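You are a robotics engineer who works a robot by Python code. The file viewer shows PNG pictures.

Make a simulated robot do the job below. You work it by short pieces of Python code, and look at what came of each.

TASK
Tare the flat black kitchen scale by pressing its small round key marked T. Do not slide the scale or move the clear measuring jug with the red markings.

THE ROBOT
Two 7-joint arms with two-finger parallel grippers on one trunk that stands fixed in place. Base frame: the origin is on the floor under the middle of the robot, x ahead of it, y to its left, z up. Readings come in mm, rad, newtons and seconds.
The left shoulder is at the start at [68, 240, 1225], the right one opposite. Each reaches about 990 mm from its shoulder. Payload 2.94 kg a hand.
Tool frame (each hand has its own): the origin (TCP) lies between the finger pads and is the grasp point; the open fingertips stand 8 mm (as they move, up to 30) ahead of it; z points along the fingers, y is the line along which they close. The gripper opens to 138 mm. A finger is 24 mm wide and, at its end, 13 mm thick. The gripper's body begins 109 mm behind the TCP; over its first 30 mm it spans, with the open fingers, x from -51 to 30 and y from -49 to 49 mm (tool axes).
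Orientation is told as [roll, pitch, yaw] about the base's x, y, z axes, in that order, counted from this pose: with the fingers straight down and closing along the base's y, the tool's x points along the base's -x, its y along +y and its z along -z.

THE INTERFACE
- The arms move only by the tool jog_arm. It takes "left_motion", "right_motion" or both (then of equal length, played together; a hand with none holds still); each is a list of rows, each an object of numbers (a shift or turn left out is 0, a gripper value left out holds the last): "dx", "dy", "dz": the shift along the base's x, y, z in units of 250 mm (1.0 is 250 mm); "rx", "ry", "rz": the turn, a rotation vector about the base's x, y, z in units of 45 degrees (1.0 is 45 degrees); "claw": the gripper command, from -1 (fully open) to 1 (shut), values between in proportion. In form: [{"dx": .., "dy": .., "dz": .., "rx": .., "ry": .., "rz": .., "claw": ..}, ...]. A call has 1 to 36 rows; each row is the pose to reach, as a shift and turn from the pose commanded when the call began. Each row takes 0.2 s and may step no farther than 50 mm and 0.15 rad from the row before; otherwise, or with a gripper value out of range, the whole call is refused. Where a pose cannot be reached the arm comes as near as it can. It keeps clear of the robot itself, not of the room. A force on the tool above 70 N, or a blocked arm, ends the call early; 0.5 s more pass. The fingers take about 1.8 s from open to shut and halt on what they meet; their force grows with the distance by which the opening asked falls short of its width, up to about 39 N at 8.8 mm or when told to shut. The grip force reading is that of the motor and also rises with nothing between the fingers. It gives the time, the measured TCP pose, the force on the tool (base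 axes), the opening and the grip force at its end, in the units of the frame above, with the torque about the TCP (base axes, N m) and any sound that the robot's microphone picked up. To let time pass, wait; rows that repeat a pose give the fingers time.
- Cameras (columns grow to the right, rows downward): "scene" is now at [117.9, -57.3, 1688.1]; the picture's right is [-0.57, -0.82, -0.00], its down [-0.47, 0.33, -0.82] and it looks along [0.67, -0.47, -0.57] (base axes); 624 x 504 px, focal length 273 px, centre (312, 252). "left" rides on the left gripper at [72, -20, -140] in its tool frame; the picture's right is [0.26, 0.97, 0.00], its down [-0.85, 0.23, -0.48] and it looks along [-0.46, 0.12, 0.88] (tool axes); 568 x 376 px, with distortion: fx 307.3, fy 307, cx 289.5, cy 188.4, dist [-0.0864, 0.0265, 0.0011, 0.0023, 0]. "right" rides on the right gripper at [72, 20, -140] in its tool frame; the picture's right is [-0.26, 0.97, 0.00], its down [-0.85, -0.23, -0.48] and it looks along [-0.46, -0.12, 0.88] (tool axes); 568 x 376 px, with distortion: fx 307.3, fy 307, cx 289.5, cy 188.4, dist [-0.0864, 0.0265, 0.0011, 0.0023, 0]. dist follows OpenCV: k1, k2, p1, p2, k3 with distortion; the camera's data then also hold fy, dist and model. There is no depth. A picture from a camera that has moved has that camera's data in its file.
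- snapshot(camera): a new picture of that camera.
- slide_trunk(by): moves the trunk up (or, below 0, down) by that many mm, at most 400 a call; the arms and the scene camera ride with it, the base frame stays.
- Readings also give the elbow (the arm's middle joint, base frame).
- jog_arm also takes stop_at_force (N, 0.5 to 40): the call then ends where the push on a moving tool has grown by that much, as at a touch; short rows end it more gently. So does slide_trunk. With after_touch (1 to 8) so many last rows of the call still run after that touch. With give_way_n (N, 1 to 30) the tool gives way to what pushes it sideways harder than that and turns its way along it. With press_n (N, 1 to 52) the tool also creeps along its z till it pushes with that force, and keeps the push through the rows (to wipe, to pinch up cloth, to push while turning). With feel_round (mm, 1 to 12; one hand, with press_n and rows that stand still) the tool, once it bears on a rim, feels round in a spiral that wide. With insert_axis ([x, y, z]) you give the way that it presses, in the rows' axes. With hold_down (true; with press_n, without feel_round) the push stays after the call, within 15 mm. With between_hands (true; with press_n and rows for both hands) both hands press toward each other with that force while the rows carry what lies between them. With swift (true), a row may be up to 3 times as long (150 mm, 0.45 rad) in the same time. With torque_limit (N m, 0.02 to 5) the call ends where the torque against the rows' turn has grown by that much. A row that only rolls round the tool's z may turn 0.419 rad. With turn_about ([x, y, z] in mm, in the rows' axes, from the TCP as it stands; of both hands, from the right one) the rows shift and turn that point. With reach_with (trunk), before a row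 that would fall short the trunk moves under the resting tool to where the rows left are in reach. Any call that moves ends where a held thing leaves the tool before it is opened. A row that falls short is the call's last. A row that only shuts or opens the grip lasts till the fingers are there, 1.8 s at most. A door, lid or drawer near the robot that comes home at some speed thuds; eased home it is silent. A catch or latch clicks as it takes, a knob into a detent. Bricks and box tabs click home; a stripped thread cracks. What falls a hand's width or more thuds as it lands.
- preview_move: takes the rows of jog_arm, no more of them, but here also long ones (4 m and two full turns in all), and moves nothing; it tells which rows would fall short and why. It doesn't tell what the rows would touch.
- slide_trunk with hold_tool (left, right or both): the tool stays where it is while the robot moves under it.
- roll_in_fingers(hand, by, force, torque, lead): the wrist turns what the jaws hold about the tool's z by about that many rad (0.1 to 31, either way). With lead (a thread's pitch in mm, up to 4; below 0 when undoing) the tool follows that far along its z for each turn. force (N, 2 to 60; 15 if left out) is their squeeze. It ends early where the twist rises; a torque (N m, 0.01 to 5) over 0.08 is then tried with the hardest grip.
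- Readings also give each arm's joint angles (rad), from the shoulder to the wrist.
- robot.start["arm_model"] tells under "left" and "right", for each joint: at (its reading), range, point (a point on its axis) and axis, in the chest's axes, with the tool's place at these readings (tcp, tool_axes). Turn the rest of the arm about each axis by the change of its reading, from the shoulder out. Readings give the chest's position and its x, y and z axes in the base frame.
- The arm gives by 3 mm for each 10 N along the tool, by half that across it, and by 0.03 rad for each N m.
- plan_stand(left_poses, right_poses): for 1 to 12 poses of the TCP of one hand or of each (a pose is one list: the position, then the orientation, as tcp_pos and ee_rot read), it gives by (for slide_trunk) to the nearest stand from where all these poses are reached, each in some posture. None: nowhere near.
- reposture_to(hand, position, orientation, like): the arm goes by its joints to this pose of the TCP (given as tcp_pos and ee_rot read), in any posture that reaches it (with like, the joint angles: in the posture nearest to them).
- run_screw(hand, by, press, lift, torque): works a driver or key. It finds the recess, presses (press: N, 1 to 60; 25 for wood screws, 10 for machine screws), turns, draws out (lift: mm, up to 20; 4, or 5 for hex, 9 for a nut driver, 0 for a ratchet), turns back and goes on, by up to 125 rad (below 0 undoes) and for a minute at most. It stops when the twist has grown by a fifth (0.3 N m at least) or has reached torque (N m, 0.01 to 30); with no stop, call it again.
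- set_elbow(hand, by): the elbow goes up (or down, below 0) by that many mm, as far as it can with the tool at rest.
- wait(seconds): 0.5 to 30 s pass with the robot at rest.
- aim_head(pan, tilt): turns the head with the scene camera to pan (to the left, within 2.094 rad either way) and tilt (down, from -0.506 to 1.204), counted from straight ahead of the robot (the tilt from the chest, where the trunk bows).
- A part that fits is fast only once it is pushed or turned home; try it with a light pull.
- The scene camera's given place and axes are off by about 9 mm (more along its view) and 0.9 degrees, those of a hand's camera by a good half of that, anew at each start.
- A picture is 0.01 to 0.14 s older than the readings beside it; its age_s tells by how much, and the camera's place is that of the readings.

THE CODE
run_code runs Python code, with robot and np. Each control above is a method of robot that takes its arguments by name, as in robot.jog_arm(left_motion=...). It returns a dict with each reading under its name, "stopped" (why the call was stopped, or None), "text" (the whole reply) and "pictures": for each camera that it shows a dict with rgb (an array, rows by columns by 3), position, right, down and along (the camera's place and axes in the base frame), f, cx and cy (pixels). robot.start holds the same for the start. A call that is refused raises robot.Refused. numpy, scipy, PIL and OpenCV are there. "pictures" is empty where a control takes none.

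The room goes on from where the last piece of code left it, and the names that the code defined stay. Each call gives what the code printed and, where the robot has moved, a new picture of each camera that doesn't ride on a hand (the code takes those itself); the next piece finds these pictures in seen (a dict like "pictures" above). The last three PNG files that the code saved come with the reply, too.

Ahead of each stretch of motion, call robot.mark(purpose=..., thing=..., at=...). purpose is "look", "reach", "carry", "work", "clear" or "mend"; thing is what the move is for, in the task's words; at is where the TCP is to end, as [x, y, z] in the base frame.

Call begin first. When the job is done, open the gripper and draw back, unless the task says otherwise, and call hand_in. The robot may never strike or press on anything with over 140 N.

Request:
begin()

```text
The code runs in /workdir/runs/start0.
t: 0.0
left_tcp_pos: [707.1, -13.2, 1200.8]
left_ee_rot: [0.0, 0.0, 0.001]
left_ft_force: [0.5, -0.4, 0.3]
left_torque: [0.0, -0.01, 0.02]
left_width: 138.1
left_grip_force: 0.0
left_joint angles: [1.887, 0.241, -0.813, 0.684, 1.361, -2.011, 0.838]
left_elbow: [423.2, 156.4, 1315.7]
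right_tcp_pos: [374.7, -406.3, 1115.9]
right_ee_rot: [0.0, 0.001, -0.001]
right_ft_force: [-0.1, 0.2, 0.1]
right_torque: [0.01, 0.02, -0.03]
right_width: 138.1
right_grip_force: 0.1
right_joint angles: [0.564, 1.925, -0.246, 2.0, -1.15, 1.642, -2.658]
right_elbow: [86.4, -597.0, 1339.2]
trunk travel left (down, up): [-372.0, 362.0]
chest position: [25.1, -0.4, 1199.5]
chest axes: [[0.9974, 0.0002, -0.0721], [-0.0002, 1.0, 0.0004], [0.0721, -0.0004, 0.9974]]
head pan, tilt: [-0.611, 0.604]
at 0 s; pictures: scene
```

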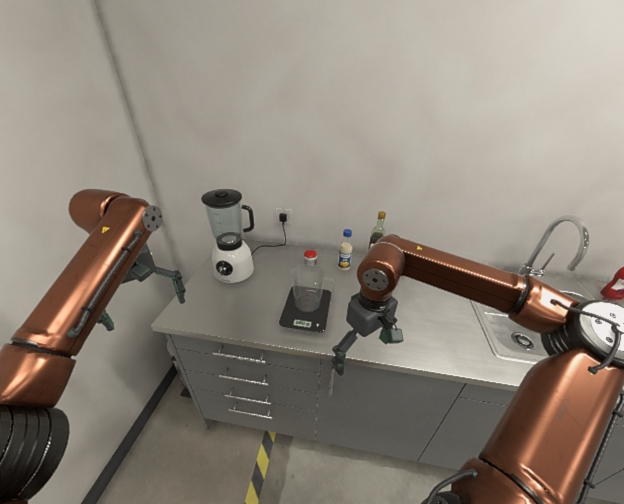

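```python
from PIL import Image
import numpy as np
def cam(p): return {k:(np.round(v,4).tolist() if k!='rgb' and not isinstance(v,str) else (v if isinstance(v,str) else None)) for k,v in p.items()}
S={}
for c in ['scene','right','left']:
    r=robot.snapshot(camera=c); p=r['pictures'][c]; S[c]=p; print(c,cam(p))
Image.fromarray(S['scene']['rgb']).crop((260,235,370,345)).resize((990,990),Image.BICUBIC).save('s.png')
Image.fromarray(S['right']['rgb']).resize((1136,752),Image.BICUBIC).save('r.png')
Image.fromarray(S['left']['rgb']).resize((1136,752),Image.BICUBIC).save('l.png')
print(robot.start.keys()); print(robot.start['arm_model']['right'])
```

```text
scene {'position': [117.9, -57.3, 1688.1], 'right': [-0.5731, -0.8195, -0.0001], 'down': [-0.4657, 0.3258, -0.8228], 'along': [0.6743, -0.4714, -0.5684], 'f': 272.7, 'cx': 312.0, 'cy': 252.0, 'age_s': 0.126, 'rgb': None}
right {'position': [301.7, -386.1, 1256.8], 'right': [0.2626, 0.9649, -0.0005], 'down': [0.8493, -0.2309, 0.4747], 'along': [0.4579, -0.1251, -0.8801], 'f': 307.3, 'cx': 289.5, 'cy': 188.4, 'fy': 307.0, 'dist': [-0.0864, 0.0265, 0.0011, 0.0023, 0.0], 'model': 'radial', 'age_s': 0.115, 'rgb': None}
left {'position': [633.9, -31.0, 1341.8], 'right': [-0.2625, 0.9649, 0.0013], 'down': [0.8491, 0.2304, 0.4754], 'along': [0.4584, 0.1259, -0.8797], 'f': 307.3, 'cx': 289.5, 'cy': 188.4, 'fy': 307.0, 'dist': [-0.0864, 0.0265, 0.0011, 0.0023, 0.0], 'model': 'radial', 'age_s': 0.107, 'rgb': None}
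dict_keys(['stopped', 'text', 't', 'left_tcp_pos', 'left_ee_rot', 'left_ft_force', 'left_torque', 'left_width', 'left_grip_force', 'left_joint angles', 'left_elbow', 'right_tcp_pos', 'right_ee_rot', 'right_ft_force', 'right_torque', 'right_width', 'right_grip_force', 'right_joint angles', 'right_elbow', 'trunk travel left (down, up)', 'chest position', 'chest axes', 'head pan, tilt', 'pictures', 'arm_model'])
{'at': [0.56374, 1.92527, -0.24592, 1.99997, -1.15087, 1.64201, -2.65779], 'range': [[-1.15192, 2.96706], [-0.40143, 2.56563], [-2.56563, 2.56563], [0.03491, 2.51327], [-2.86234, 2.86234], [-2.00713, 2.00713], [-3.00197, 3.00197]], 'point': [[19.6, -174.5, 0.2], [31.3, -247.4, 3.5], [28.0, -353.0, 41.6], [50.4, -596.9, 140.1], [159.0, -571.6, 168.7], [334.4, -404.6, 198.0], [338.3, -404.7, 143.2]], 'axis': [[-0.0001, -0.9552, 0.2959], [-0.8451, -0.1581, -0.5106], [-0.0292, -0.9402, 0.3393], [-0.3119, 0.3311, 0.8906], [0.8757, 0.4639, 0.1342], [-0.4638, 0.8853, -0.0337], [0.0718, -0.0004, -0.9974]], 'slides': [False, False, False, False, False, False, False], 'tcp': [352.8, -404.7, -58.3], 'tool_axes': [[-0.9974, 0.0001, -0.0718], [0.0001, 1.0, -0.0004], [0.0718, -0.0004, -0.9974]]}
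at 0 s; pictures: s.png, r.png, l.png
```

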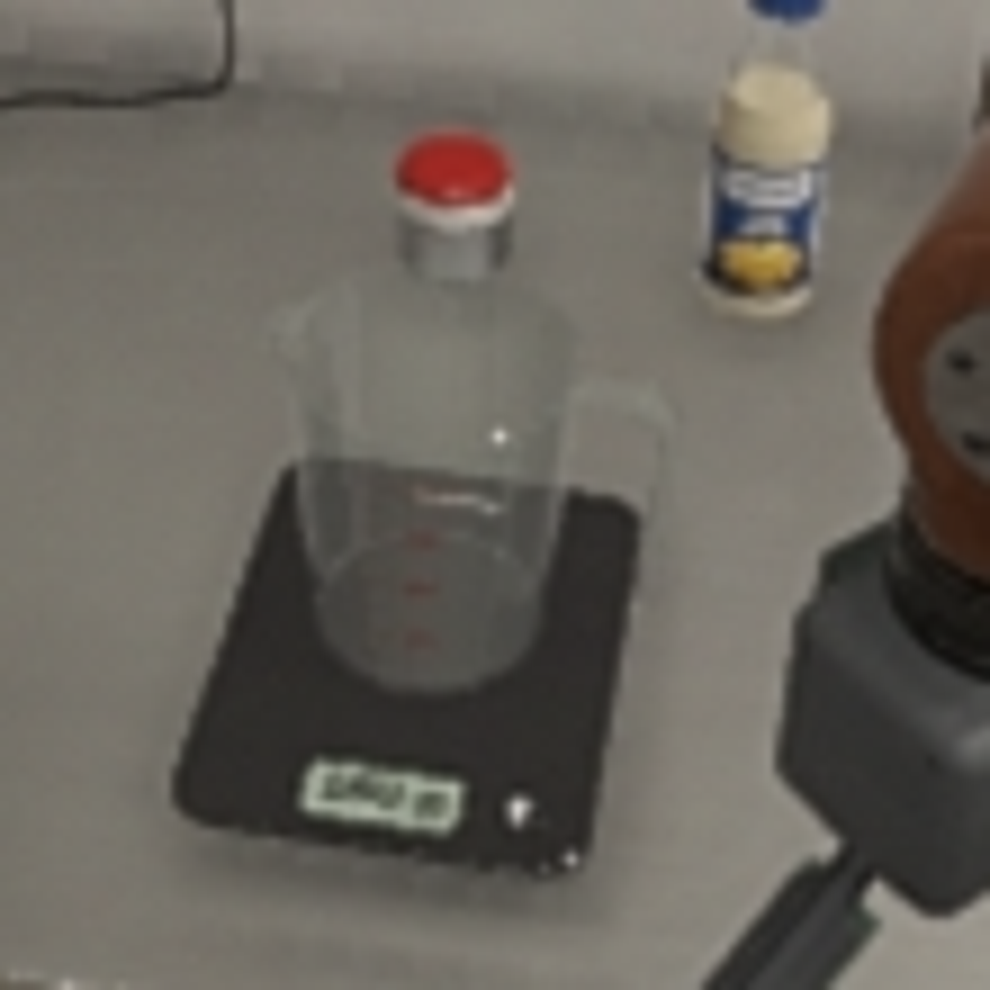

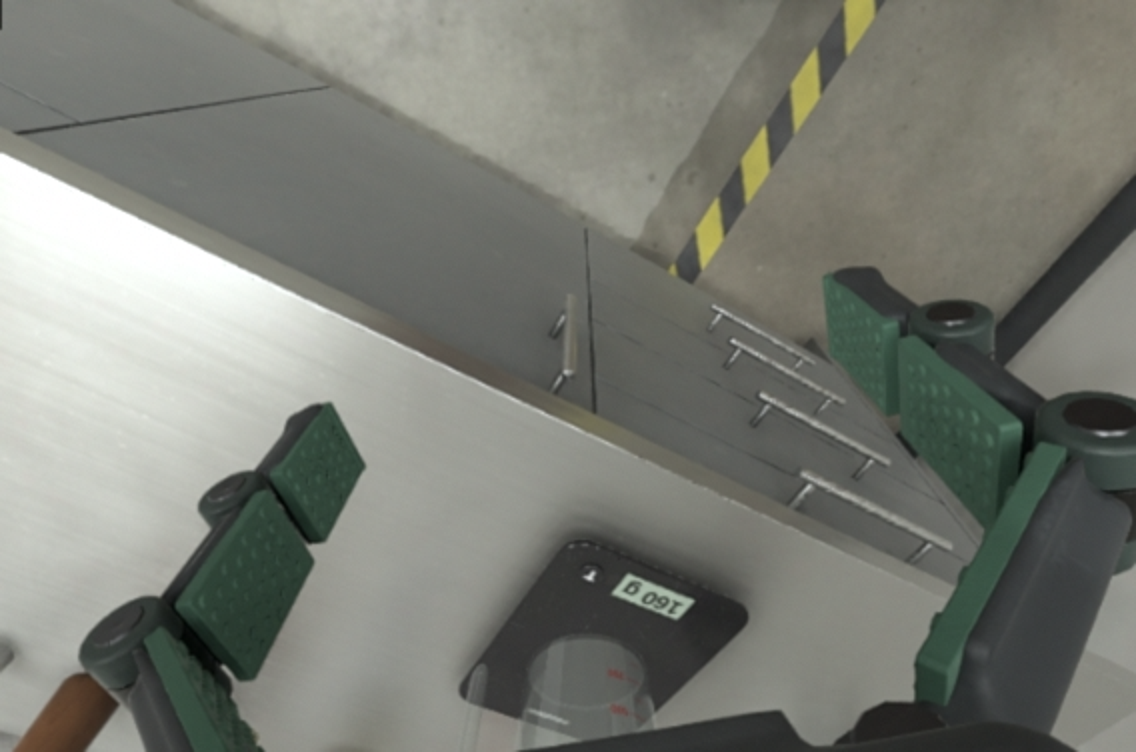

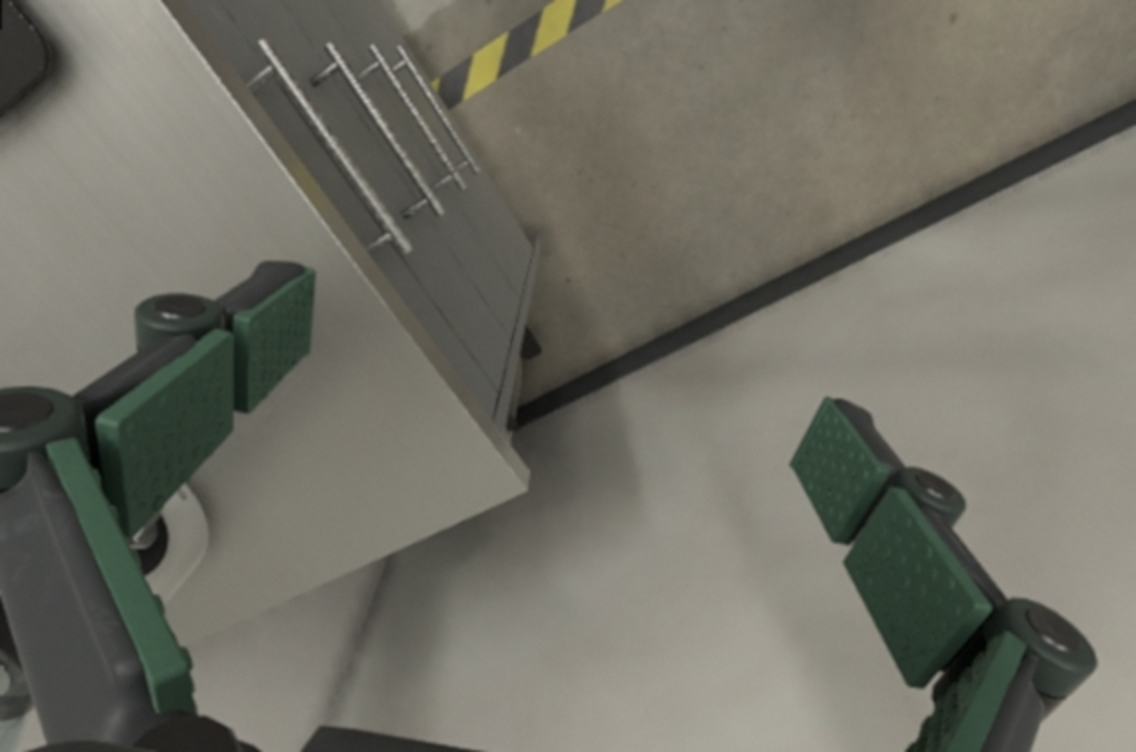

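```python
import cv2
def ray(p,u,v):
    if 'dist' in p:
        K=np.array([[p['f'],0,p['cx']],[0,p['fy'],p['cy']],[0,0,1.]])
        x,y=cv2.undistortPoints(np.array([[[u,v]]],float),K,np.array(p['dist'],float))[0,0]
    else: x,y=(u-p['cx'])/p['f'],(v-p['cy'])/p['f']
    d=x*np.array(p['right'])+y*np.array(p['down'])+np.array(p['along'])
    return np.array(p['position'],float),d/np.linalg.norm(d)
def tri(rs):
    A=sum(np.eye(3)-np.outer(d,d) for o,d in rs); b=sum((np.eye(3)-np.outer(d,d))@o for o,d in rs)
    X=np.linalg.solve(A,b); return X,[float(np.linalg.norm(np.cross(X-o,d))) for o,d in rs]
def onz(p,u,v,z):
    o,d=ray(p,u,v); return o+d*(z-o[2])/d[2]
def proj(p,X):
    v=np.array(X,float)-np.array(p['position']); c=np.array([v@np.array(p[k]) for k in('right','down','along')])
    K=np.array([[p['f'],0,p['cx']],[0,p.get('fy',p['f']),p['cy']],[0,0,1.]])
    return cv2.projectPoints(c[None],np.zeros(3),np.zeros(3),K,np.array(p.get('dist',[0]*5),float))[0][0,0]
sc=lambda x,y:(260+x/9-.5,235+y/9-.5)
rc=lambda x,y:(x/2-.5,y/2-.5)
for n,a,b in [('key',(519,808),(591,573)),('dTL',(313,757),(680,621)),('dTR',(467,779),(611,594)),('dBR',(457,835),(628,573)),('dBL',(298,811),(695,601))]:
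    print(n,tri([ray(S['scene'],*sc(*a)),ray(S['right'],*rc(*b))]))
Image.fromarray(S['right']['rgb']).crop((220,256,390,376)).resize((1190,840),Image.BICUBIC).save('r.png')
```

```text
key (array([ 682.93122524, -477.79227961,  872.70497657]), [5.612390882930735, 5.612390882930683])
dTL (array([ 744.60679311, -414.0412927 ,  888.38389281]), [5.472061221707924, 5.472061221708164])
dTR (array([ 702.76398133, -465.05224113,  881.24422234]), [6.0909963820845725, 6.090996382084722])
dBR (array([ 682.20016367, -445.32510404,  880.15756676]), [6.684367357074816, 6.6843673570746])
dBL (array([ 729.62345345, -396.93603381,  881.62163573]), [6.4403704830464115, 6.440370483046421])
at 0 s; pictures: r.png
```

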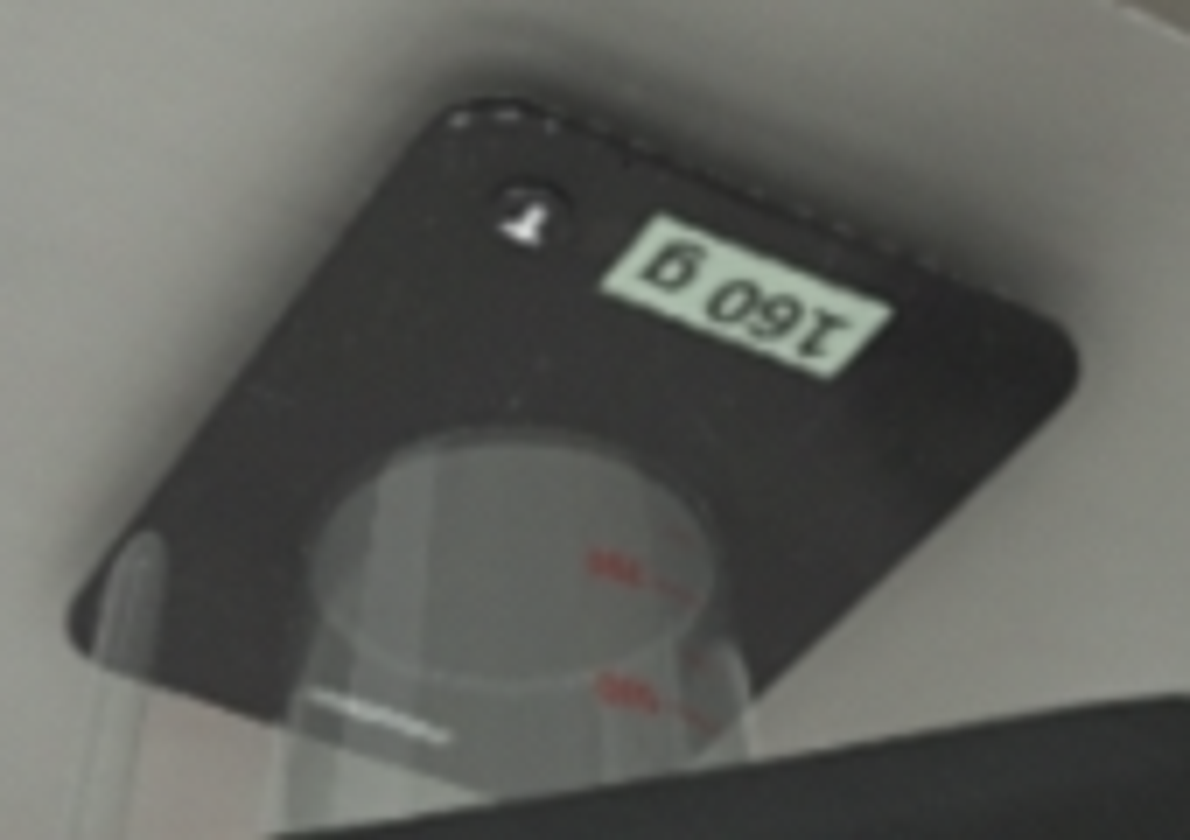

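```python
r7=lambda x,y:(220+x/7-.5,256+y/7-.5)
z=880
for n,a in [('key',(529,215)),('d1',(599,288)),('d2',(656,213)),('d3',(893,309)),('d4',(830,380)),('jugnear',(520,430)),('jugfar',(510,685)),('jugL',(310,565)),('jugR',(716,565)),('c1',(480,90)),('c2',(1100,345)),('c3',(55,640))]:
    print(n,onz(S['right'],*r7(*a),z).round(1))
print()
for n,a in [('key',(519,808)),('jugnear',(425,692)),('jugfar',(435,530)),('jugL',(318,610)),('jugR',(543,615)),('c1',(585,880)),('c2',(165,815)),('c3',(645,500)),('c4',(290,455))]:
    print(n,onz(S['scene'],*sc(*a),z).round(1))
for zz in (990,1010,1030,1050):
    print(zz,[onz(S['scene'],*sc(*a),zz).round(0) for a in [(295,345),(578,350),(435,270),(672,410)]])
# left camera sees the scale's front-left corner
print(tri([ray(S['left'],*rc(48,55)),ray(S['right'],*r7(1075,345))]))
# counter front edge
for zz in (840,860,880,900):
    print(zz,[onz(S['left'],*rc(*a),zz).round(0) for a in [(162,0),(527,490)]],[onz(S['right'],*rc(*a),zz).round(0) for a in [(0,153),(500,390),(950,590)]],onz(S['scene'],151,325,zz).round(0))
Image.fromarray(S['scene']['rgb']).crop((280,250,345,335)).resize((910,1190),Image.BICUBIC).point(lambda v:min(255,max(0,(v-80)*3))).save('s.png')
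```

```text
key [ 682.4 -480.2  880. ]
d1 [ 711.5 -469.9  880. ]
d2 [ 689.9 -450.4  880. ]
d3 [ 738.7 -400.6  880. ]
d4 [ 760.5 -420.7  880. ]
jugnear [ 758.  -502.6  880. ]
jugfar [ 865.5 -534.2  880. ]
jugL [ 797.8 -573.1  880. ]
jugR [ 826.8 -465.   880. ]
c1 [ 640.2 -480.9  880. ]
c2 [ 766.7 -351.7  880. ]
c3 [ 812.7 -654.7  880. ]

key [ 672.8 -468.9  880. ]
jugnear [ 749.1 -473.   880. ]
jugfar [ 831.7 -534.5  880. ]
jugL [ 818.7 -461.   880. ]
jugR [ 757.2 -543.4  880. ]
c1 [ 627.2 -469.1  880. ]
c2 [ 754.4 -345.6  880. ]
c3 [ 790.9 -629.2  880. ]
c4 [ 916.7 -506.   880. ]
990 [array([ 870., -486.,  990.]), array([ 794., -588.,  990.]), array([ 880., -569.,  990.]), array([ 738., -597.,  990.])]
1010 [array([ 849., -473., 1010.]), array([ 775., -573., 1010.]), array([ 858., -554., 1010.]), array([ 720., -581., 1010.])]
1030 [array([ 827., -461., 1030.]), array([ 755., -557., 1030.]), array([ 836., -539., 1030.]), array([ 702., -566., 1030.])]
1050 [array([ 805., -449., 1050.]), array([ 736., -542., 1050.]), array([ 815., -525., 1050.]), array([ 684., -550., 1050.])]
(array([ 714.57850423, -361.41765086,  921.56805456]), [0.6678403596962409, 0.6678403596962726])
840 [array([ 672., -337.,  840.]), array([1037.,   23.,  840.])] [array([ 245., -783.,  840.]), array([ 513., -508.,  840.]), array([ 844., -156.,  840.])] [1073.   50.  840.]
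860 [array([ 671., -325.,  860.]), array([1021.,   20.,  860.])] [array([ 248., -764.,  860.]), array([ 502., -503.,  860.]), array([ 818., -167.,  860.])] [1050.   47.  860.]
880 [array([ 669., -313.,  880.]), array([1005.,   18.,  880.])] [array([ 250., -745.,  880.]), array([ 492., -497.,  880.]), array([ 792., -178.,  880.])] [1028.   45.  880.]
900 [array([ 668., -301.,  900.]), array([989.,  16., 900.])] [array([ 253., -726.,  900.]), array([ 482., -491.,  900.]), array([ 766., -189.,  900.])] [1005.   42.  900.]
at 0 s; pictures: s.png
```

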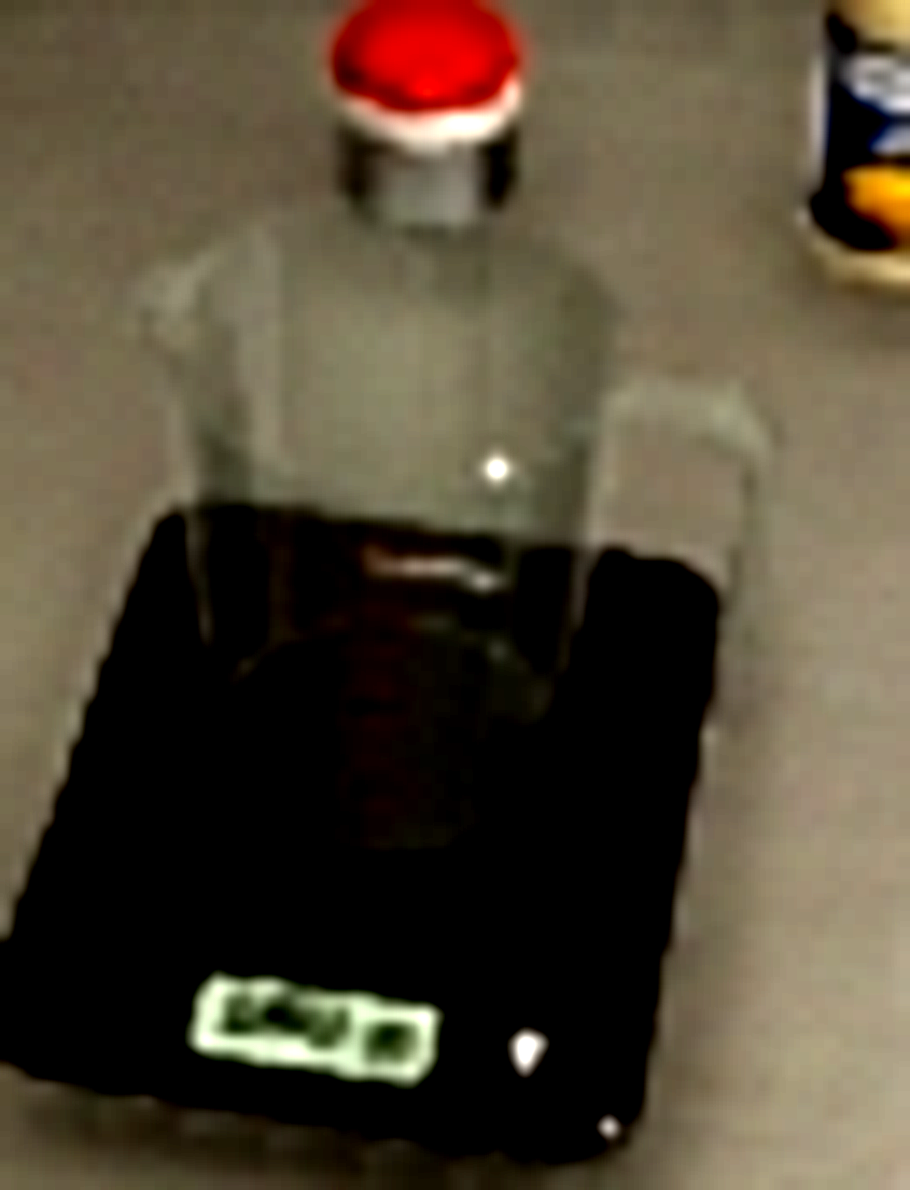

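```python
from scipy.spatial.transform import Rotation as Rot
R0=np.diag([-1.,1,-1])
def Rtool(rpy): return Rot.from_euler('xyz',rpy).as_matrix()@R0
cmdP=np.array(robot.start['right_tcp_pos'],float); cmdR=Rot.from_euler('xyz',robot.start['right_ee_rot'])
def row(d,rv=(0,0,0),claw=None):
    r=dict(dx=d[0]/250,dy=d[1]/250,dz=d[2]/250,rx=rv[0]/(np.pi/4),ry=rv[1]/(np.pi/4),rz=rv[2]/(np.pi/4))
    if claw is not None: r['claw']=claw
    return {k:float(v) for k,v in r.items()}
ease=lambda n:[(1-np.cos(np.pi*(i+1)/n))/2 for i in range(n)]
RPY=[0,-np.radians(15),-np.radians(30)]
tR=Rot.from_euler('xyz',RPY); print(Rtool(RPY).round(3))
tP=np.array([622,-460,1000.])
rv=(tR*cmdR.inv()).as_rotvec(); D=tP-cmdP
rows=[row([D[0]*s,D[1]*s,D[2]*s**1.5],rv*s,1) for s in ease(12)]
print(robot.preview_move(right_motion=rows+[row(np.array([680,-480,890])-cmdP,rv,1)])['text'])
```

```text
[[-0.837  0.5    0.224]
 [ 0.483  0.866 -0.129]
 [-0.259 -0.    -0.966]]
every row is in reach
at 0 s; pictures: scene
```

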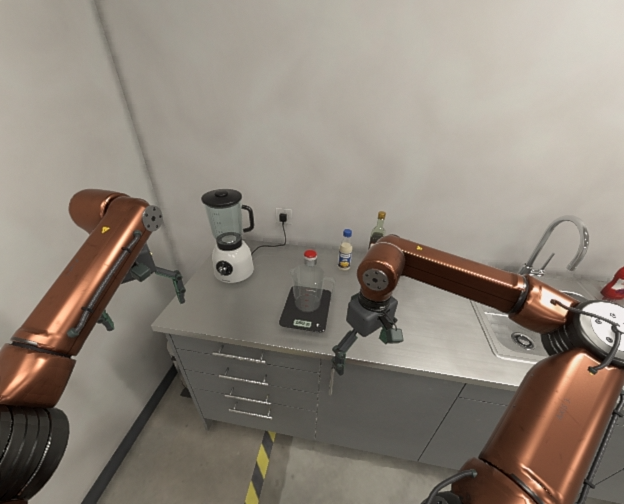

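```python
tP=np.array([630,-464,1000.]); D=tP-cmdP
rows=[row([D[0]*s,D[1]*s,D[2]*s**1.5],rv*s,1) for s in ease(12)]
robot.mark(purpose='reach',thing='small round key marked T',at=tP.tolist())
r=robot.jog_arm(right_motion=rows); print(r['text']); cmdP=tP.copy(); cmdR=tR
r1=robot.snapshot(camera='right'); P1=r1['pictures']['right']; print(cam(P1))
Image.fromarray(P1['rgb']).resize((1136,752),Image.BICUBIC).save('r.png')
```

```text
t: 3.6
left_tcp_pos: [707.2, -13.3, 1200.6]
left_ee_rot: [0.0, 0.001, 0.001]
left_ft_force: [-0.2, 0.2, -1.1]
left_torque: [-0.01, 0.02, 0.0]
left_width: 138.1
left_grip_force: 0.1
left_joint angles: [1.887, 0.241, -0.813, 0.682, 1.361, -2.011, 0.838]
left_elbow: [423.2, 156.4, 1315.7]
right_tcp_pos: [631.0, -461.9, 1001.0]
right_ee_rot: [-0.003, -0.265, -0.522]
right_ft_force: [0.4, -0.4, -0.1]
right_torque: [-0.03, 0.0, -0.01]
right_width: 0.0
right_grip_force: 26.3
right_joint angles: [0.96, 1.279, -0.571, 1.449, -1.899, 1.644, -2.332]
right_elbow: [260.4, -564.2, 1180.6]
right joints allow a turn about the tool's z of: [5.411, -0.698]
trunk travel left (down, up): [-372.0, 362.0]
chest position: [25.3, -0.4, 1199.5]
chest axes: [[0.9974, 0.0001, -0.0722], [0.0, 1.0, 0.0004], [0.0722, -0.0004, 0.9974]]
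head pan, tilt: [-0.611, 0.604]
{'position': [548.1, -392.2, 1117.9], 'right': [0.7017, 0.7095, 0.0657], 'down': [0.4877, -0.5454, 0.6817], 'along': [0.5195, -0.4463, -0.7286], 'f': 307.3, 'cx': 289.5, 'cy': 188.4, 'fy': 307.0, 'dist': [-0.0864, 0.0265, 0.0011, 0.0023, 0.0], 'model': 'radial', 'age_s': 0.119, 'rgb': None}
at 4 s; pictures: scene, r.png
```

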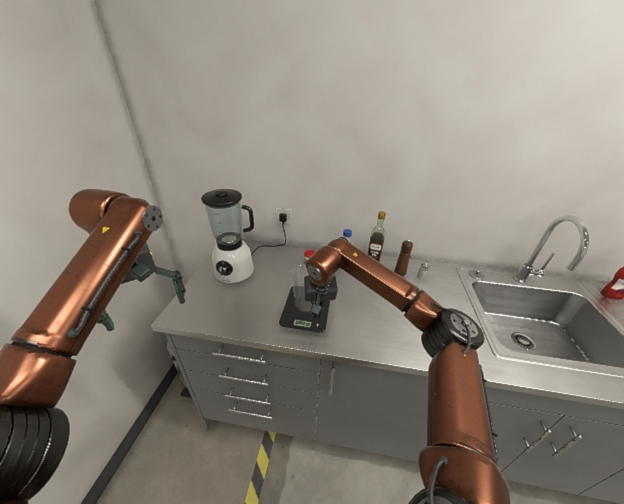

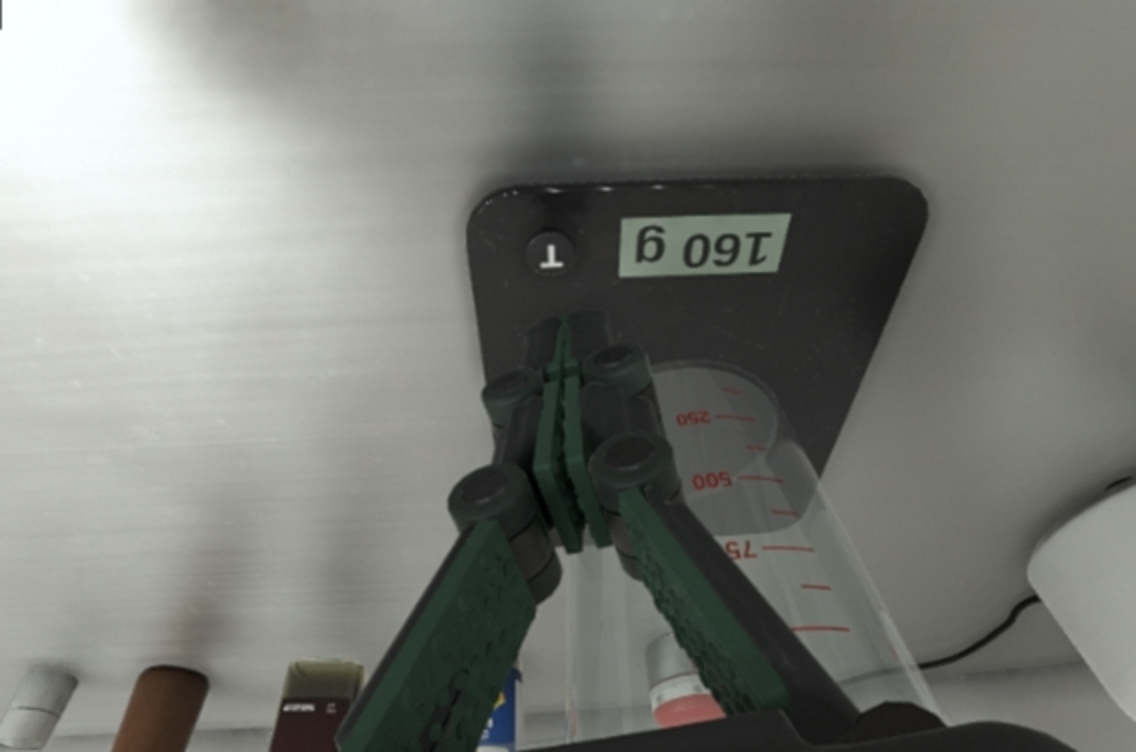

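```python
for n,a,b in [('key',(529,218),(551,254)),('d1',(599,288),(618,277)),('d2',(656,213),(622,219)),('d3',(893,309),(792,213)),('d4',(830,380),(777,271))]:
    X,e=tri([ray(S['right'],*r7(*a)),ray(P1,*rc(*b))]); print(n,X.round(1),np.round(e,1))
Rt=Rtool(r1['right_ee_rot']); T=np.array(r1['right_tcp_pos'])
for zt in (0,8,15,20,30):
    print(zt,[((proj(P1,T+Rt@np.array([x,y,zt]))+.5)*2).round(0) for x,y in [(12,0),(12,-13),(12,13),(0,0)]])
Image.fromarray(P1['rgb']).crop((225,100,345,220)).resize((1080,1080),Image.BICUBIC).point(lambda v:min(255,v*2.5)).save('r.png')
Image.fromarray(seen['scene']['rgb']).crop((260,235,370,345)).resize((990,990),Image.BICUBIC).point(lambda v:min(255,v*1.7)).save('s.png')
```

```text
key [ 628.8 -468.2  935.1] [1.6 1.6]
d1 [ 652.9 -459.1  934.9] [1.4 1.4]
d2 [ 639.2 -443.6  930.2] [1.8 1.8]
d3 [ 681.2 -400.6  929.8] [2. 2.]
d4 [ 692.7 -417.1  936.2] [1.6 1.6]
Traceback (most recent call last):
  File "code6", line 3, in <module>
    Rt=Rtool(r1['right_ee_rot']); T=np.array(r1['right_tcp_pos'])
             ~~^^^^^^^^^^^^^^^^
KeyError: 'right_ee_rot'
at 4 s; pictures: none, as the robot has not moved
```

```python
Rt=Rtool(r['right_ee_rot']); T=np.array(r['right_tcp_pos'])
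for zt in (0,8,15,20,30):
    print(zt,[((proj(P1,T+Rt@np.array([x,y,zt]))+.5-[225,100])*9).round(0) for x,y in [(12,0),(12,-13),(12,13),(0,0)]])
Image.fromarray(P1['rgb']).crop((225,100,345,220)).resize((1080,1080),Image.BICUBIC).point(lambda v:min(255,v*2.5)).save('r.png')
S1=robot.snapshot(camera='scene')['pictures']['scene']
for zt in (0,8,15,20,30):
    print(zt,((proj(S1,T+Rt@np.array([12,0,zt]))+.5-[260,235])*9).round(0))
Image.fromarray(S1['rgb']).crop((260,235,370,345)).resize((990,990),Image.BICUBIC).point(lambda v:min(255,v*1.7)).save('s.png')
```

```text
0 [array([547., 595.]), array([325., 651.]), array([774., 538.]), array([603., 778.])]
8 [array([549., 539.]), array([336., 593.]), array([766., 484.]), array([602., 716.])]
15 [array([550., 494.]), array([345., 546.]), array([759., 441.]), array([602., 666.])]
20 [array([551., 463.]), array([351., 514.]), array([755., 411.]), array([601., 632.])]
30 [array([553., 407.]), array([363., 456.]), array([746., 357.]), array([601., 570.])]
0 [576. 701.]
8 [574. 711.]
15 [574. 720.]
20 [573. 726.]
30 [572. 738.]
at 4 s; pictures: r.png, s.png
```

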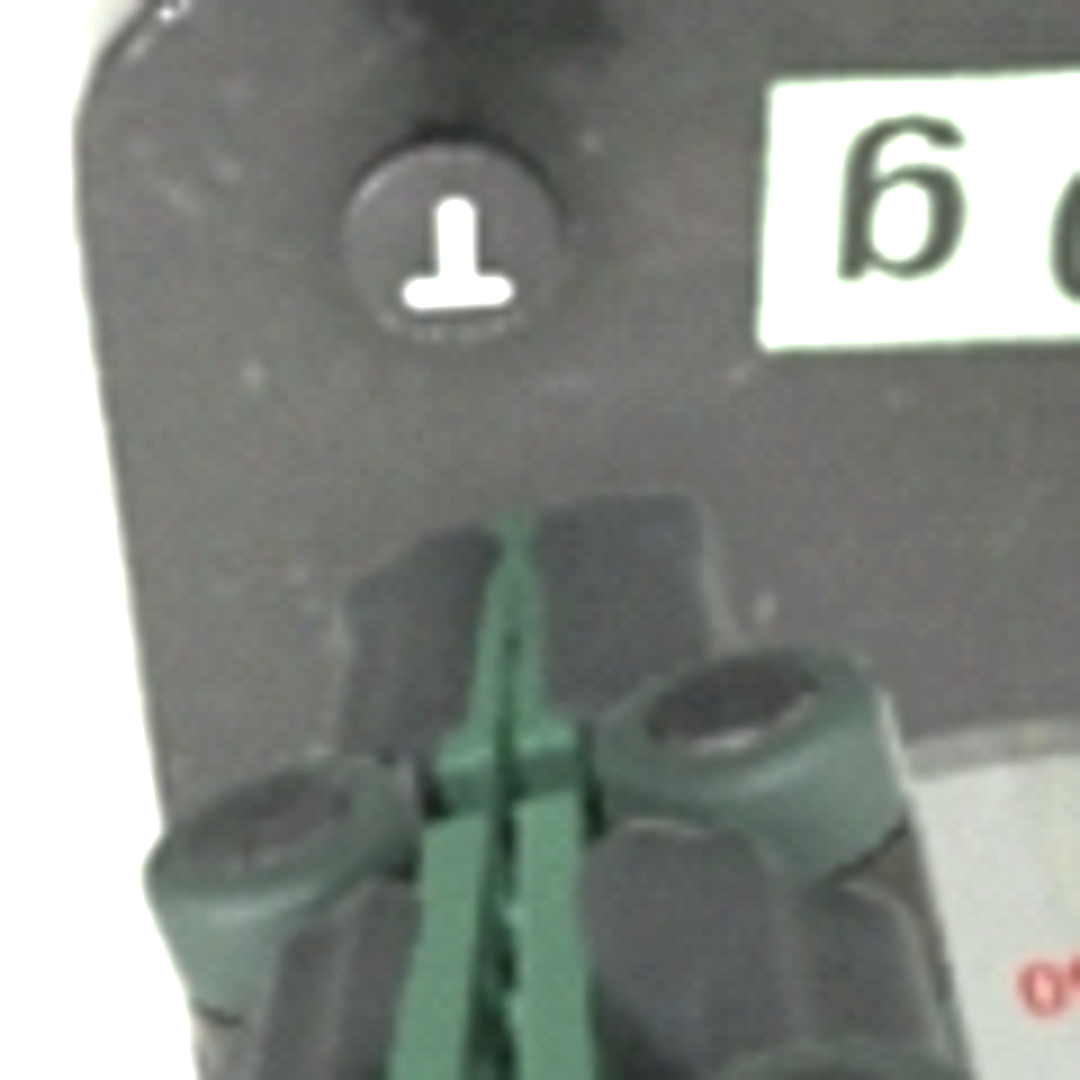

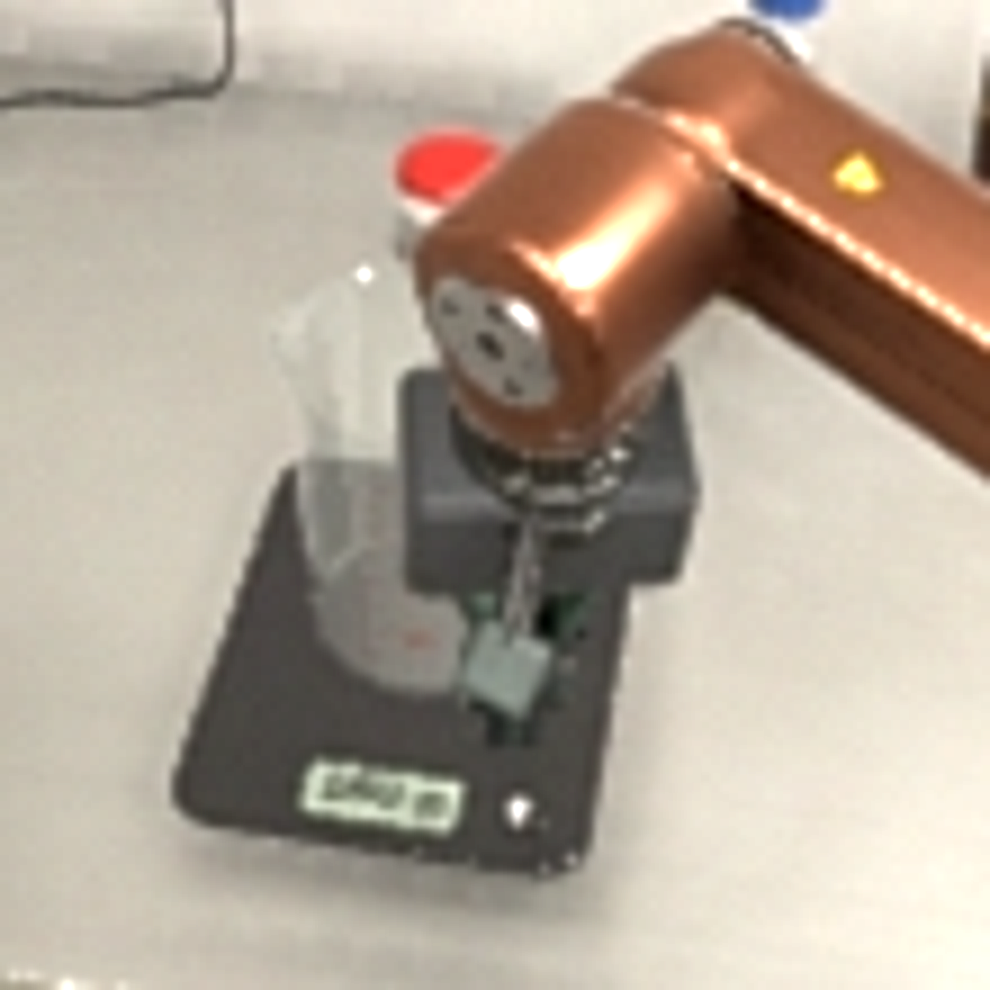

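```python
from scipy.optimize import least_squares
from scipy.ndimage import map_coordinates
def refine_quad(p,q):
    g=p['rgb'][...,1].astype(float); q=np.array(q,float); c=q.mean(0); L=[]
    for i in range(4):
        a,b=q[i],q[(i+1)%4]; t=(b-a)/np.linalg.norm(b-a); n=np.array([-t[1],t[0]]); n*=np.sign(n@((a+b)/2-c))
        pts=[]
        for s in np.linspace(.2,.8,15):
            m=a+(b-a)*s; k=np.linspace(-2,3,51); xy=m+k[:,None]*n
            v=map_coordinates(g,[xy[:,1],xy[:,0]],order=1); th=(v.max()+v[-5:].mean())/2
            j=np.where(v>th)[0].max(); pts.append(xy[min(j,50)])
        pts=np.array(pts); m=pts.mean(0); nn=np.linalg.svd(pts-m)[2][1]; L.append((nn,nn@m))
    return np.array([np.linalg.solve([L[i-1][0],L[i][0]],[L[i-1][1],L[i][1]]) for i in range(4)])
q0=refine_quad(S['right'],[r7(*a) for a in [(599,288),(656,213),(893,309),(830,380)]])
q1=refine_quad(P1,[rc(*a) for a in [(618,277),(622,219),(792,213),(777,271)]])
qs=np.array([sc(*a) for a in [(467,779),(457,835),(298,811),(313,757)]])
r9=lambda x,y:(225+x/9-.5,100+y/9-.5)
def Tc(p,uv,w=6):
    u,v=int(round(uv[0])),int(round(uv[1])); g=p['rgb'][v-w:v+w+1,u-w:u+w+1].mean(2); g=np.clip(g-np.median(g)-15,0,None)
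    yy,xx=np.mgrid[v-w:v+w+1,u-w:u+w+1]; return np.array([(g*xx).sum(),(g*yy).sum()])/g.sum()
views=[(S['right'],q0,Tc(S['right'],r7(527,225),4),0),(P1,q1,Tc(P1,r9(457,255),9),0),(S['scene'],qs,Tc(S['scene'],sc(519,808),3),1)]
def adj(p,e):
    A=np.array([p['right'],p['down'],p['along']]).T; B=A@Rot.from_rotvec(e[3:]).as_matrix()
    q=dict(p); q['position']=np.array(p['position'])+A@e[:3]; q['right'],q['down'],q['along']=B.T; return q
Rt1,T1=Rt.copy(),T.copy()
def res(x):
    e=[x[:6],x[6:12]]; c=x[12:15]; a,w,h=x[15:18]; k=x[18:21]; tip=np.array([x[21],0,x[22]])
    u=np.array([np.cos(a),np.sin(a),0]); v=np.array([np.sin(a),-np.cos(a),0])
    Q=[c-u*w+v*h,c-u*w-v*h,c+u*w-v*h,c+u*w+v*h]; o=[]
    for p,q,kk,i in views:
        pp=adj(p,e[i]); sg=.5 if i==0 else .7
        for X,uv in zip(Q+[k],list(q)+[kk]): o+=list((proj(pp,X)-uv)/sg)
    o+=list((proj(adj(P1,e[0]),T1+Rt1@tip)-r9(515,513))/.7)
    o+=list(e[0][:3]/3)+list(e[0][3:]/.006)+list(e[1][:3]/6)+list(e[1][3:]/.011)+[(k[2]-c[2]-2)/1.5,(x[21]-11)/1.5,(x[22]-14)/8]
    return np.array(o)
x0=np.r_[np.zeros(12),666,-430,932,.8,30,10,630,-468,934,12,12]
f=least_squares(res,x0,x_scale='jac'); np.set_printoptions(suppress=True,precision=3)
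print(f.cost,f.x,np.sqrt(np.diag(np.linalg.inv(f.jac.T@f.jac))),f.fun,sep='\n')
print('key centre',onz(adj(P1,f.x[:6]),*r9(455,243),f.x[20]))
```

```text
7.125236415082883
[   3.171   -1.968   -3.133    0.001   -0.006    0.008    5.302   -1.644
    1.614    0.006    0.017   -0.006  670.297 -429.379  927.874    0.784
   30.269   12.305  632.504 -469.393  930.366   11.745   18.79 ]
[0.973 2.122 2.598 0.003 0.004 0.005 5.284 5.343 5.875 0.006 0.006 0.01
 2.387 1.801 4.459 0.008 0.461 0.245 1.908 1.87  4.343 1.395 5.621]
[-0.024 -0.038 -0.217  0.478 -0.013  0.082 -0.032 -0.233 -0.452 -0.109
  0.148  0.16  -0.276 -0.31   0.355  0.006 -0.152  0.066  0.244 -0.158
 -0.523  0.57  -0.601 -0.731  0.69  -0.312  0.447  0.799  0.359 -0.408
  0.183  0.089  1.057 -0.656 -1.044  0.101 -0.98   1.303  0.884 -0.274
  0.269  0.503  1.585 -0.532  0.328  0.496  0.599]
key centre [ 630.933 -468.052  930.366]
at 4 s; pictures: none, as the robot has not moved
```

```python
tP=np.array([634.5,-470,966.]); D=tP-T
robot.mark(purpose='reach',thing='small round key marked T',at=tP.tolist())
r=robot.jog_arm(right_motion=[row(D*s) for s in ease(5)]); print(r['text'])
P2=robot.snapshot(camera='right')['pictures']['right']
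Rt=Rtool(r['right_ee_rot']); T=np.array(r['right_tcp_pos'])
Image.fromarray(P2['rgb']).resize((1136,752),Image.BICUBIC).save('r.png')
Image.fromarray(P2['rgb']).crop((225,100,345,220)).resize((1080,1080),Image.BICUBIC).point(lambda v:min(255,v*2.5)).save('r2.png')
print((proj(adj(P2,f.x[:6]),[630.9,-468.05,930.4])+.5-[225,100])*9)
```

```text
t: 5.1
left_tcp_pos: [707.1, -13.4, 1200.6]
left_ee_rot: [0.0, 0.001, 0.001]
left_ft_force: [0.4, -0.5, -0.1]
left_torque: [0.0, -0.02, -0.01]
left_width: 138.1
left_grip_force: 0.0
left_joint angles: [1.887, 0.241, -0.813, 0.682, 1.361, -2.011, 0.838]
left_elbow: [423.2, 156.4, 1315.7]
right_tcp_pos: [633.0, -471.5, 966.5]
right_ee_rot: [-0.005, -0.263, -0.522]
right_ft_force: [-0.5, 0.3, -1.3]
right_torque: [0.04, 0.01, 0.01]
right_width: 0.0
right_grip_force: 26.3
right_joint angles: [0.909, 1.271, -0.586, 1.431, -1.915, 1.576, -2.346]
right_elbow: [255.5, -568.6, 1169.0]
right joints allow a turn about the tool's z of: [5.585, -0.698]
trunk travel left (down, up): [-372.0, 362.0]
chest position: [25.2, -0.4, 1199.5]
chest axes: [[0.9974, 0.0, -0.0722], [0.0, 1.0, 0.0004], [0.0722, -0.0004, 0.9974]]
head pan, tilt: [-0.611, 0.604]
[543.754 394.746]
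at 5 s; pictures: scene, r.png, r2.png
```

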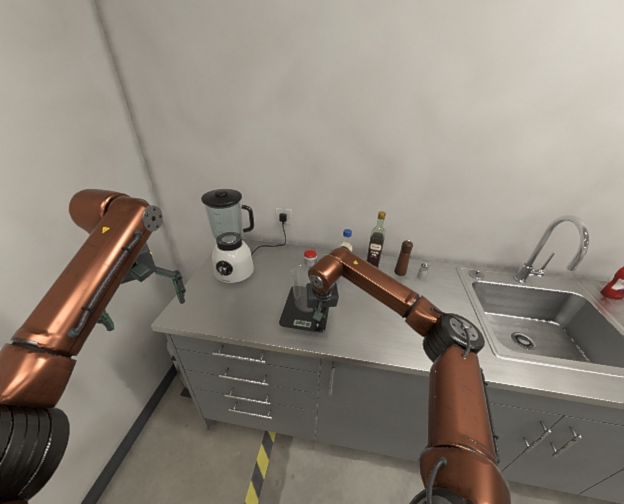

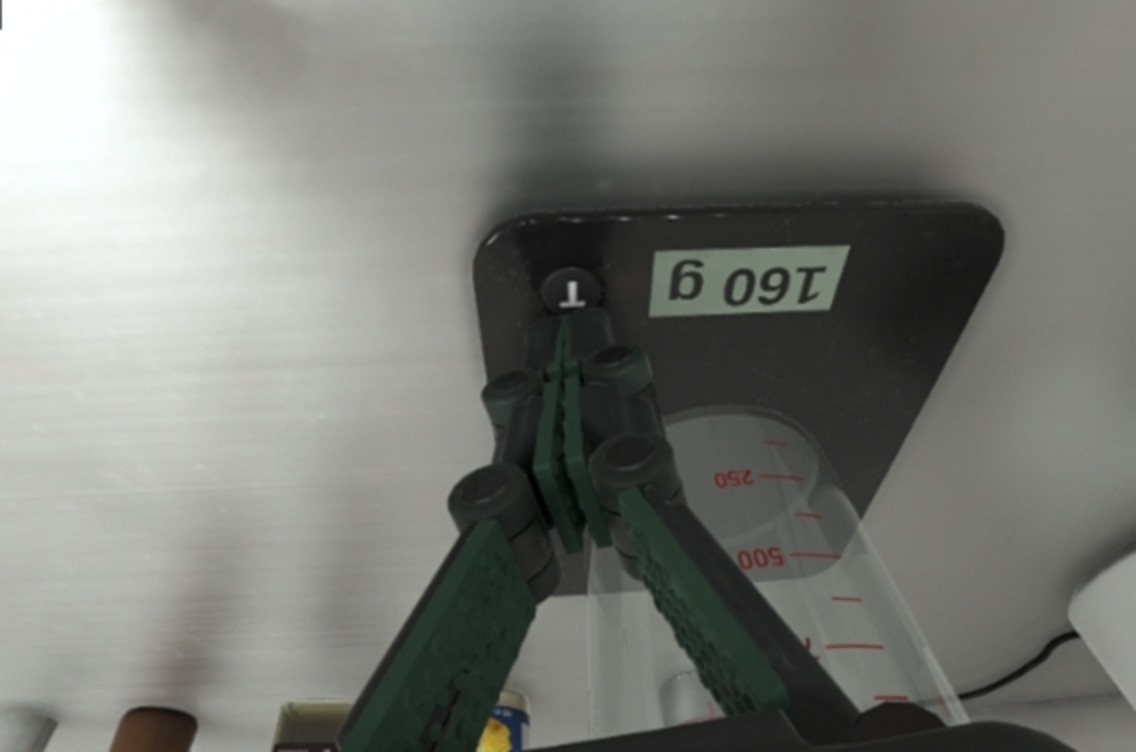

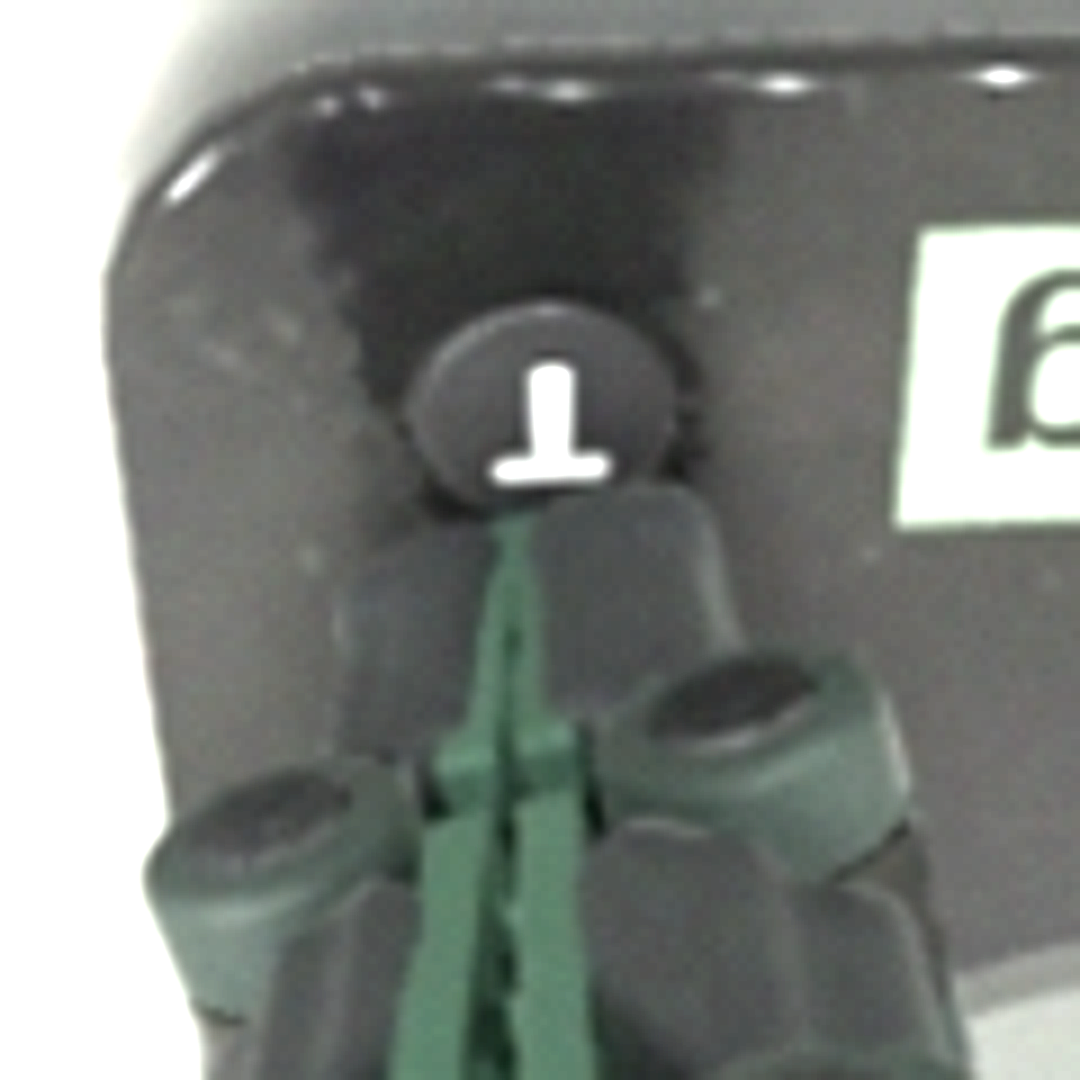

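```python
zs=[-2.5,-5.5]+list(np.arange(-7,-27.5,-1.2))
rows=[row([1.0*min(1,(i+1)/2),1.3*min(1,(i+1)/2),z]) for i,z in enumerate(zs)]+[row([1,1.3,1]),row([1,1.3,8])]
robot.mark(purpose='work',thing='small round key marked T',at=[634,-470,950])
r=robot.jog_arm(right_motion=rows,stop_at_force=4.5,after_touch=2); print(r['text'])
P3=robot.snapshot(camera='right')['pictures']['right']
Image.fromarray(P3['rgb']).resize((1136,752),Image.BICUBIC).save('r.png')
```

```text
t: 8.1
left_tcp_pos: [707.3, -13.6, 1200.6]
left_ee_rot: [0.001, 0.001, 0.001]
left_ft_force: [0.0, -0.9, 0.0]
left_torque: [0.02, 0.04, 0.0]
left_width: 138.1
left_grip_force: 0.1
left_joint angles: [1.888, 0.241, -0.813, 0.682, 1.361, -2.011, 0.838]
left_elbow: [423.2, 156.4, 1315.7]
right_tcp_pos: [635.6, -470.9, 990.7]
right_ee_rot: [-0.003, -0.263, -0.522]
right_ft_force: [-0.1, -0.3, 0.2]
right_torque: [-0.01, -0.01, 0.01]
right_width: 0.0
right_grip_force: 26.4
right_joint angles: [0.953, 1.279, -0.586, 1.424, -1.899, 1.614, -2.351]
right_elbow: [261.3, -565.7, 1178.6]
right joints allow a turn about the tool's z of: [5.585, -0.698]
a touch in row 9; it went on from row 21
trunk travel left (down, up): [-372.0, 362.0]
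chest position: [25.4, -0.5, 1199.5]
chest axes: [[0.9974, 0.0001, -0.0723], [0.0, 1.0, 0.0005], [0.0723, -0.0005, 0.9974]]
head pan, tilt: [-0.611, 0.604]
heard: click
at 8 s; pictures: scene, r.png
```

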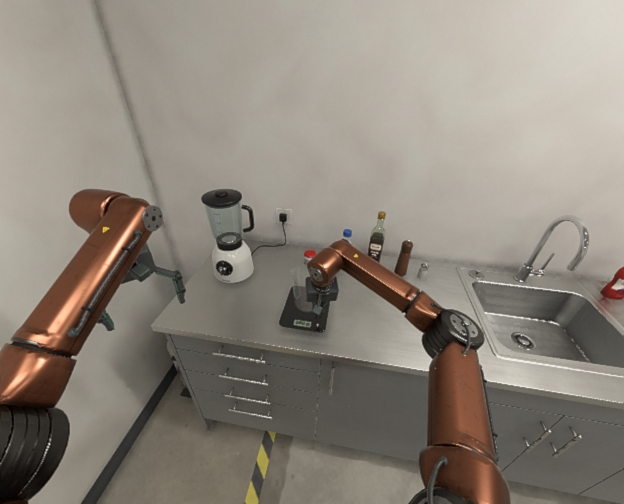

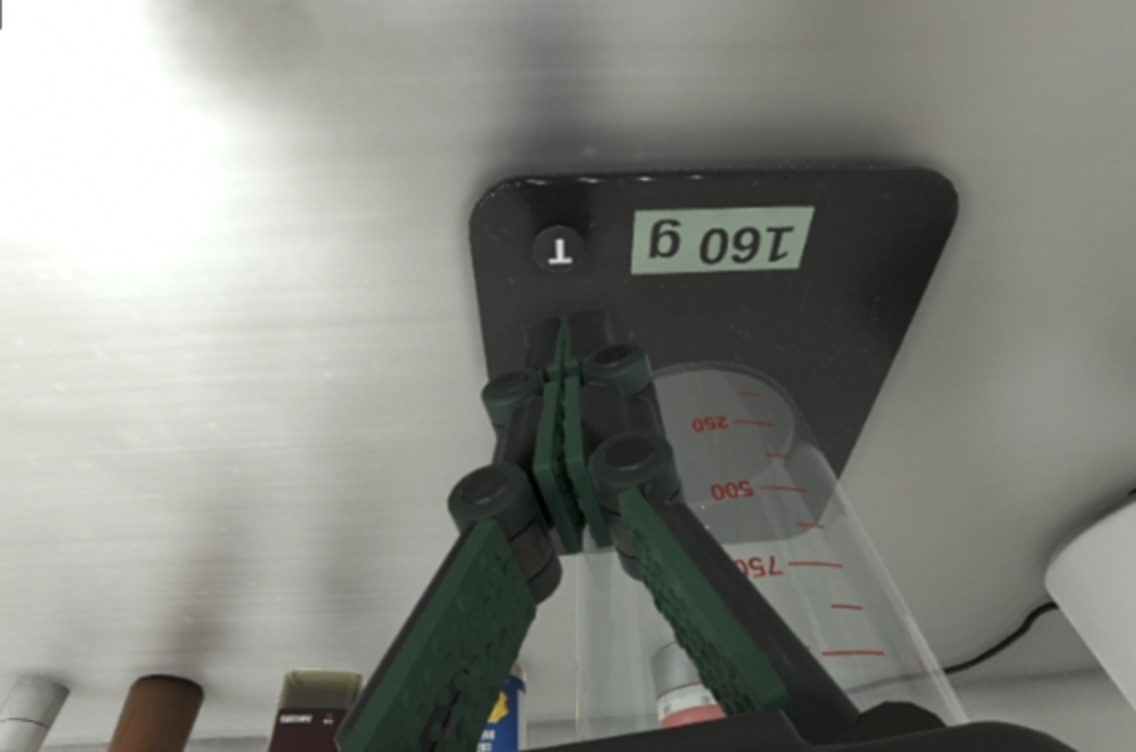

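```python
r=robot.wait(seconds=1.5); print(r['text'][-200:])
P4=robot.snapshot(camera='right')['pictures']['right']
Image.fromarray(P4['rgb']).resize((1136,752),Image.BICUBIC).save('r.png')
```

```text
]
trunk travel left (down, up): [-372.0, 362.0]
chest position: [25.2, -0.4, 1199.5]
chest axes: [[0.9974, 0.0, -0.0722], [0.0, 1.0, 0.0004], [0.0722, -0.0004, 0.9974]]
head pan, tilt: [-0.611, 0.604]
at 10 s; pictures: scene, r.png
```

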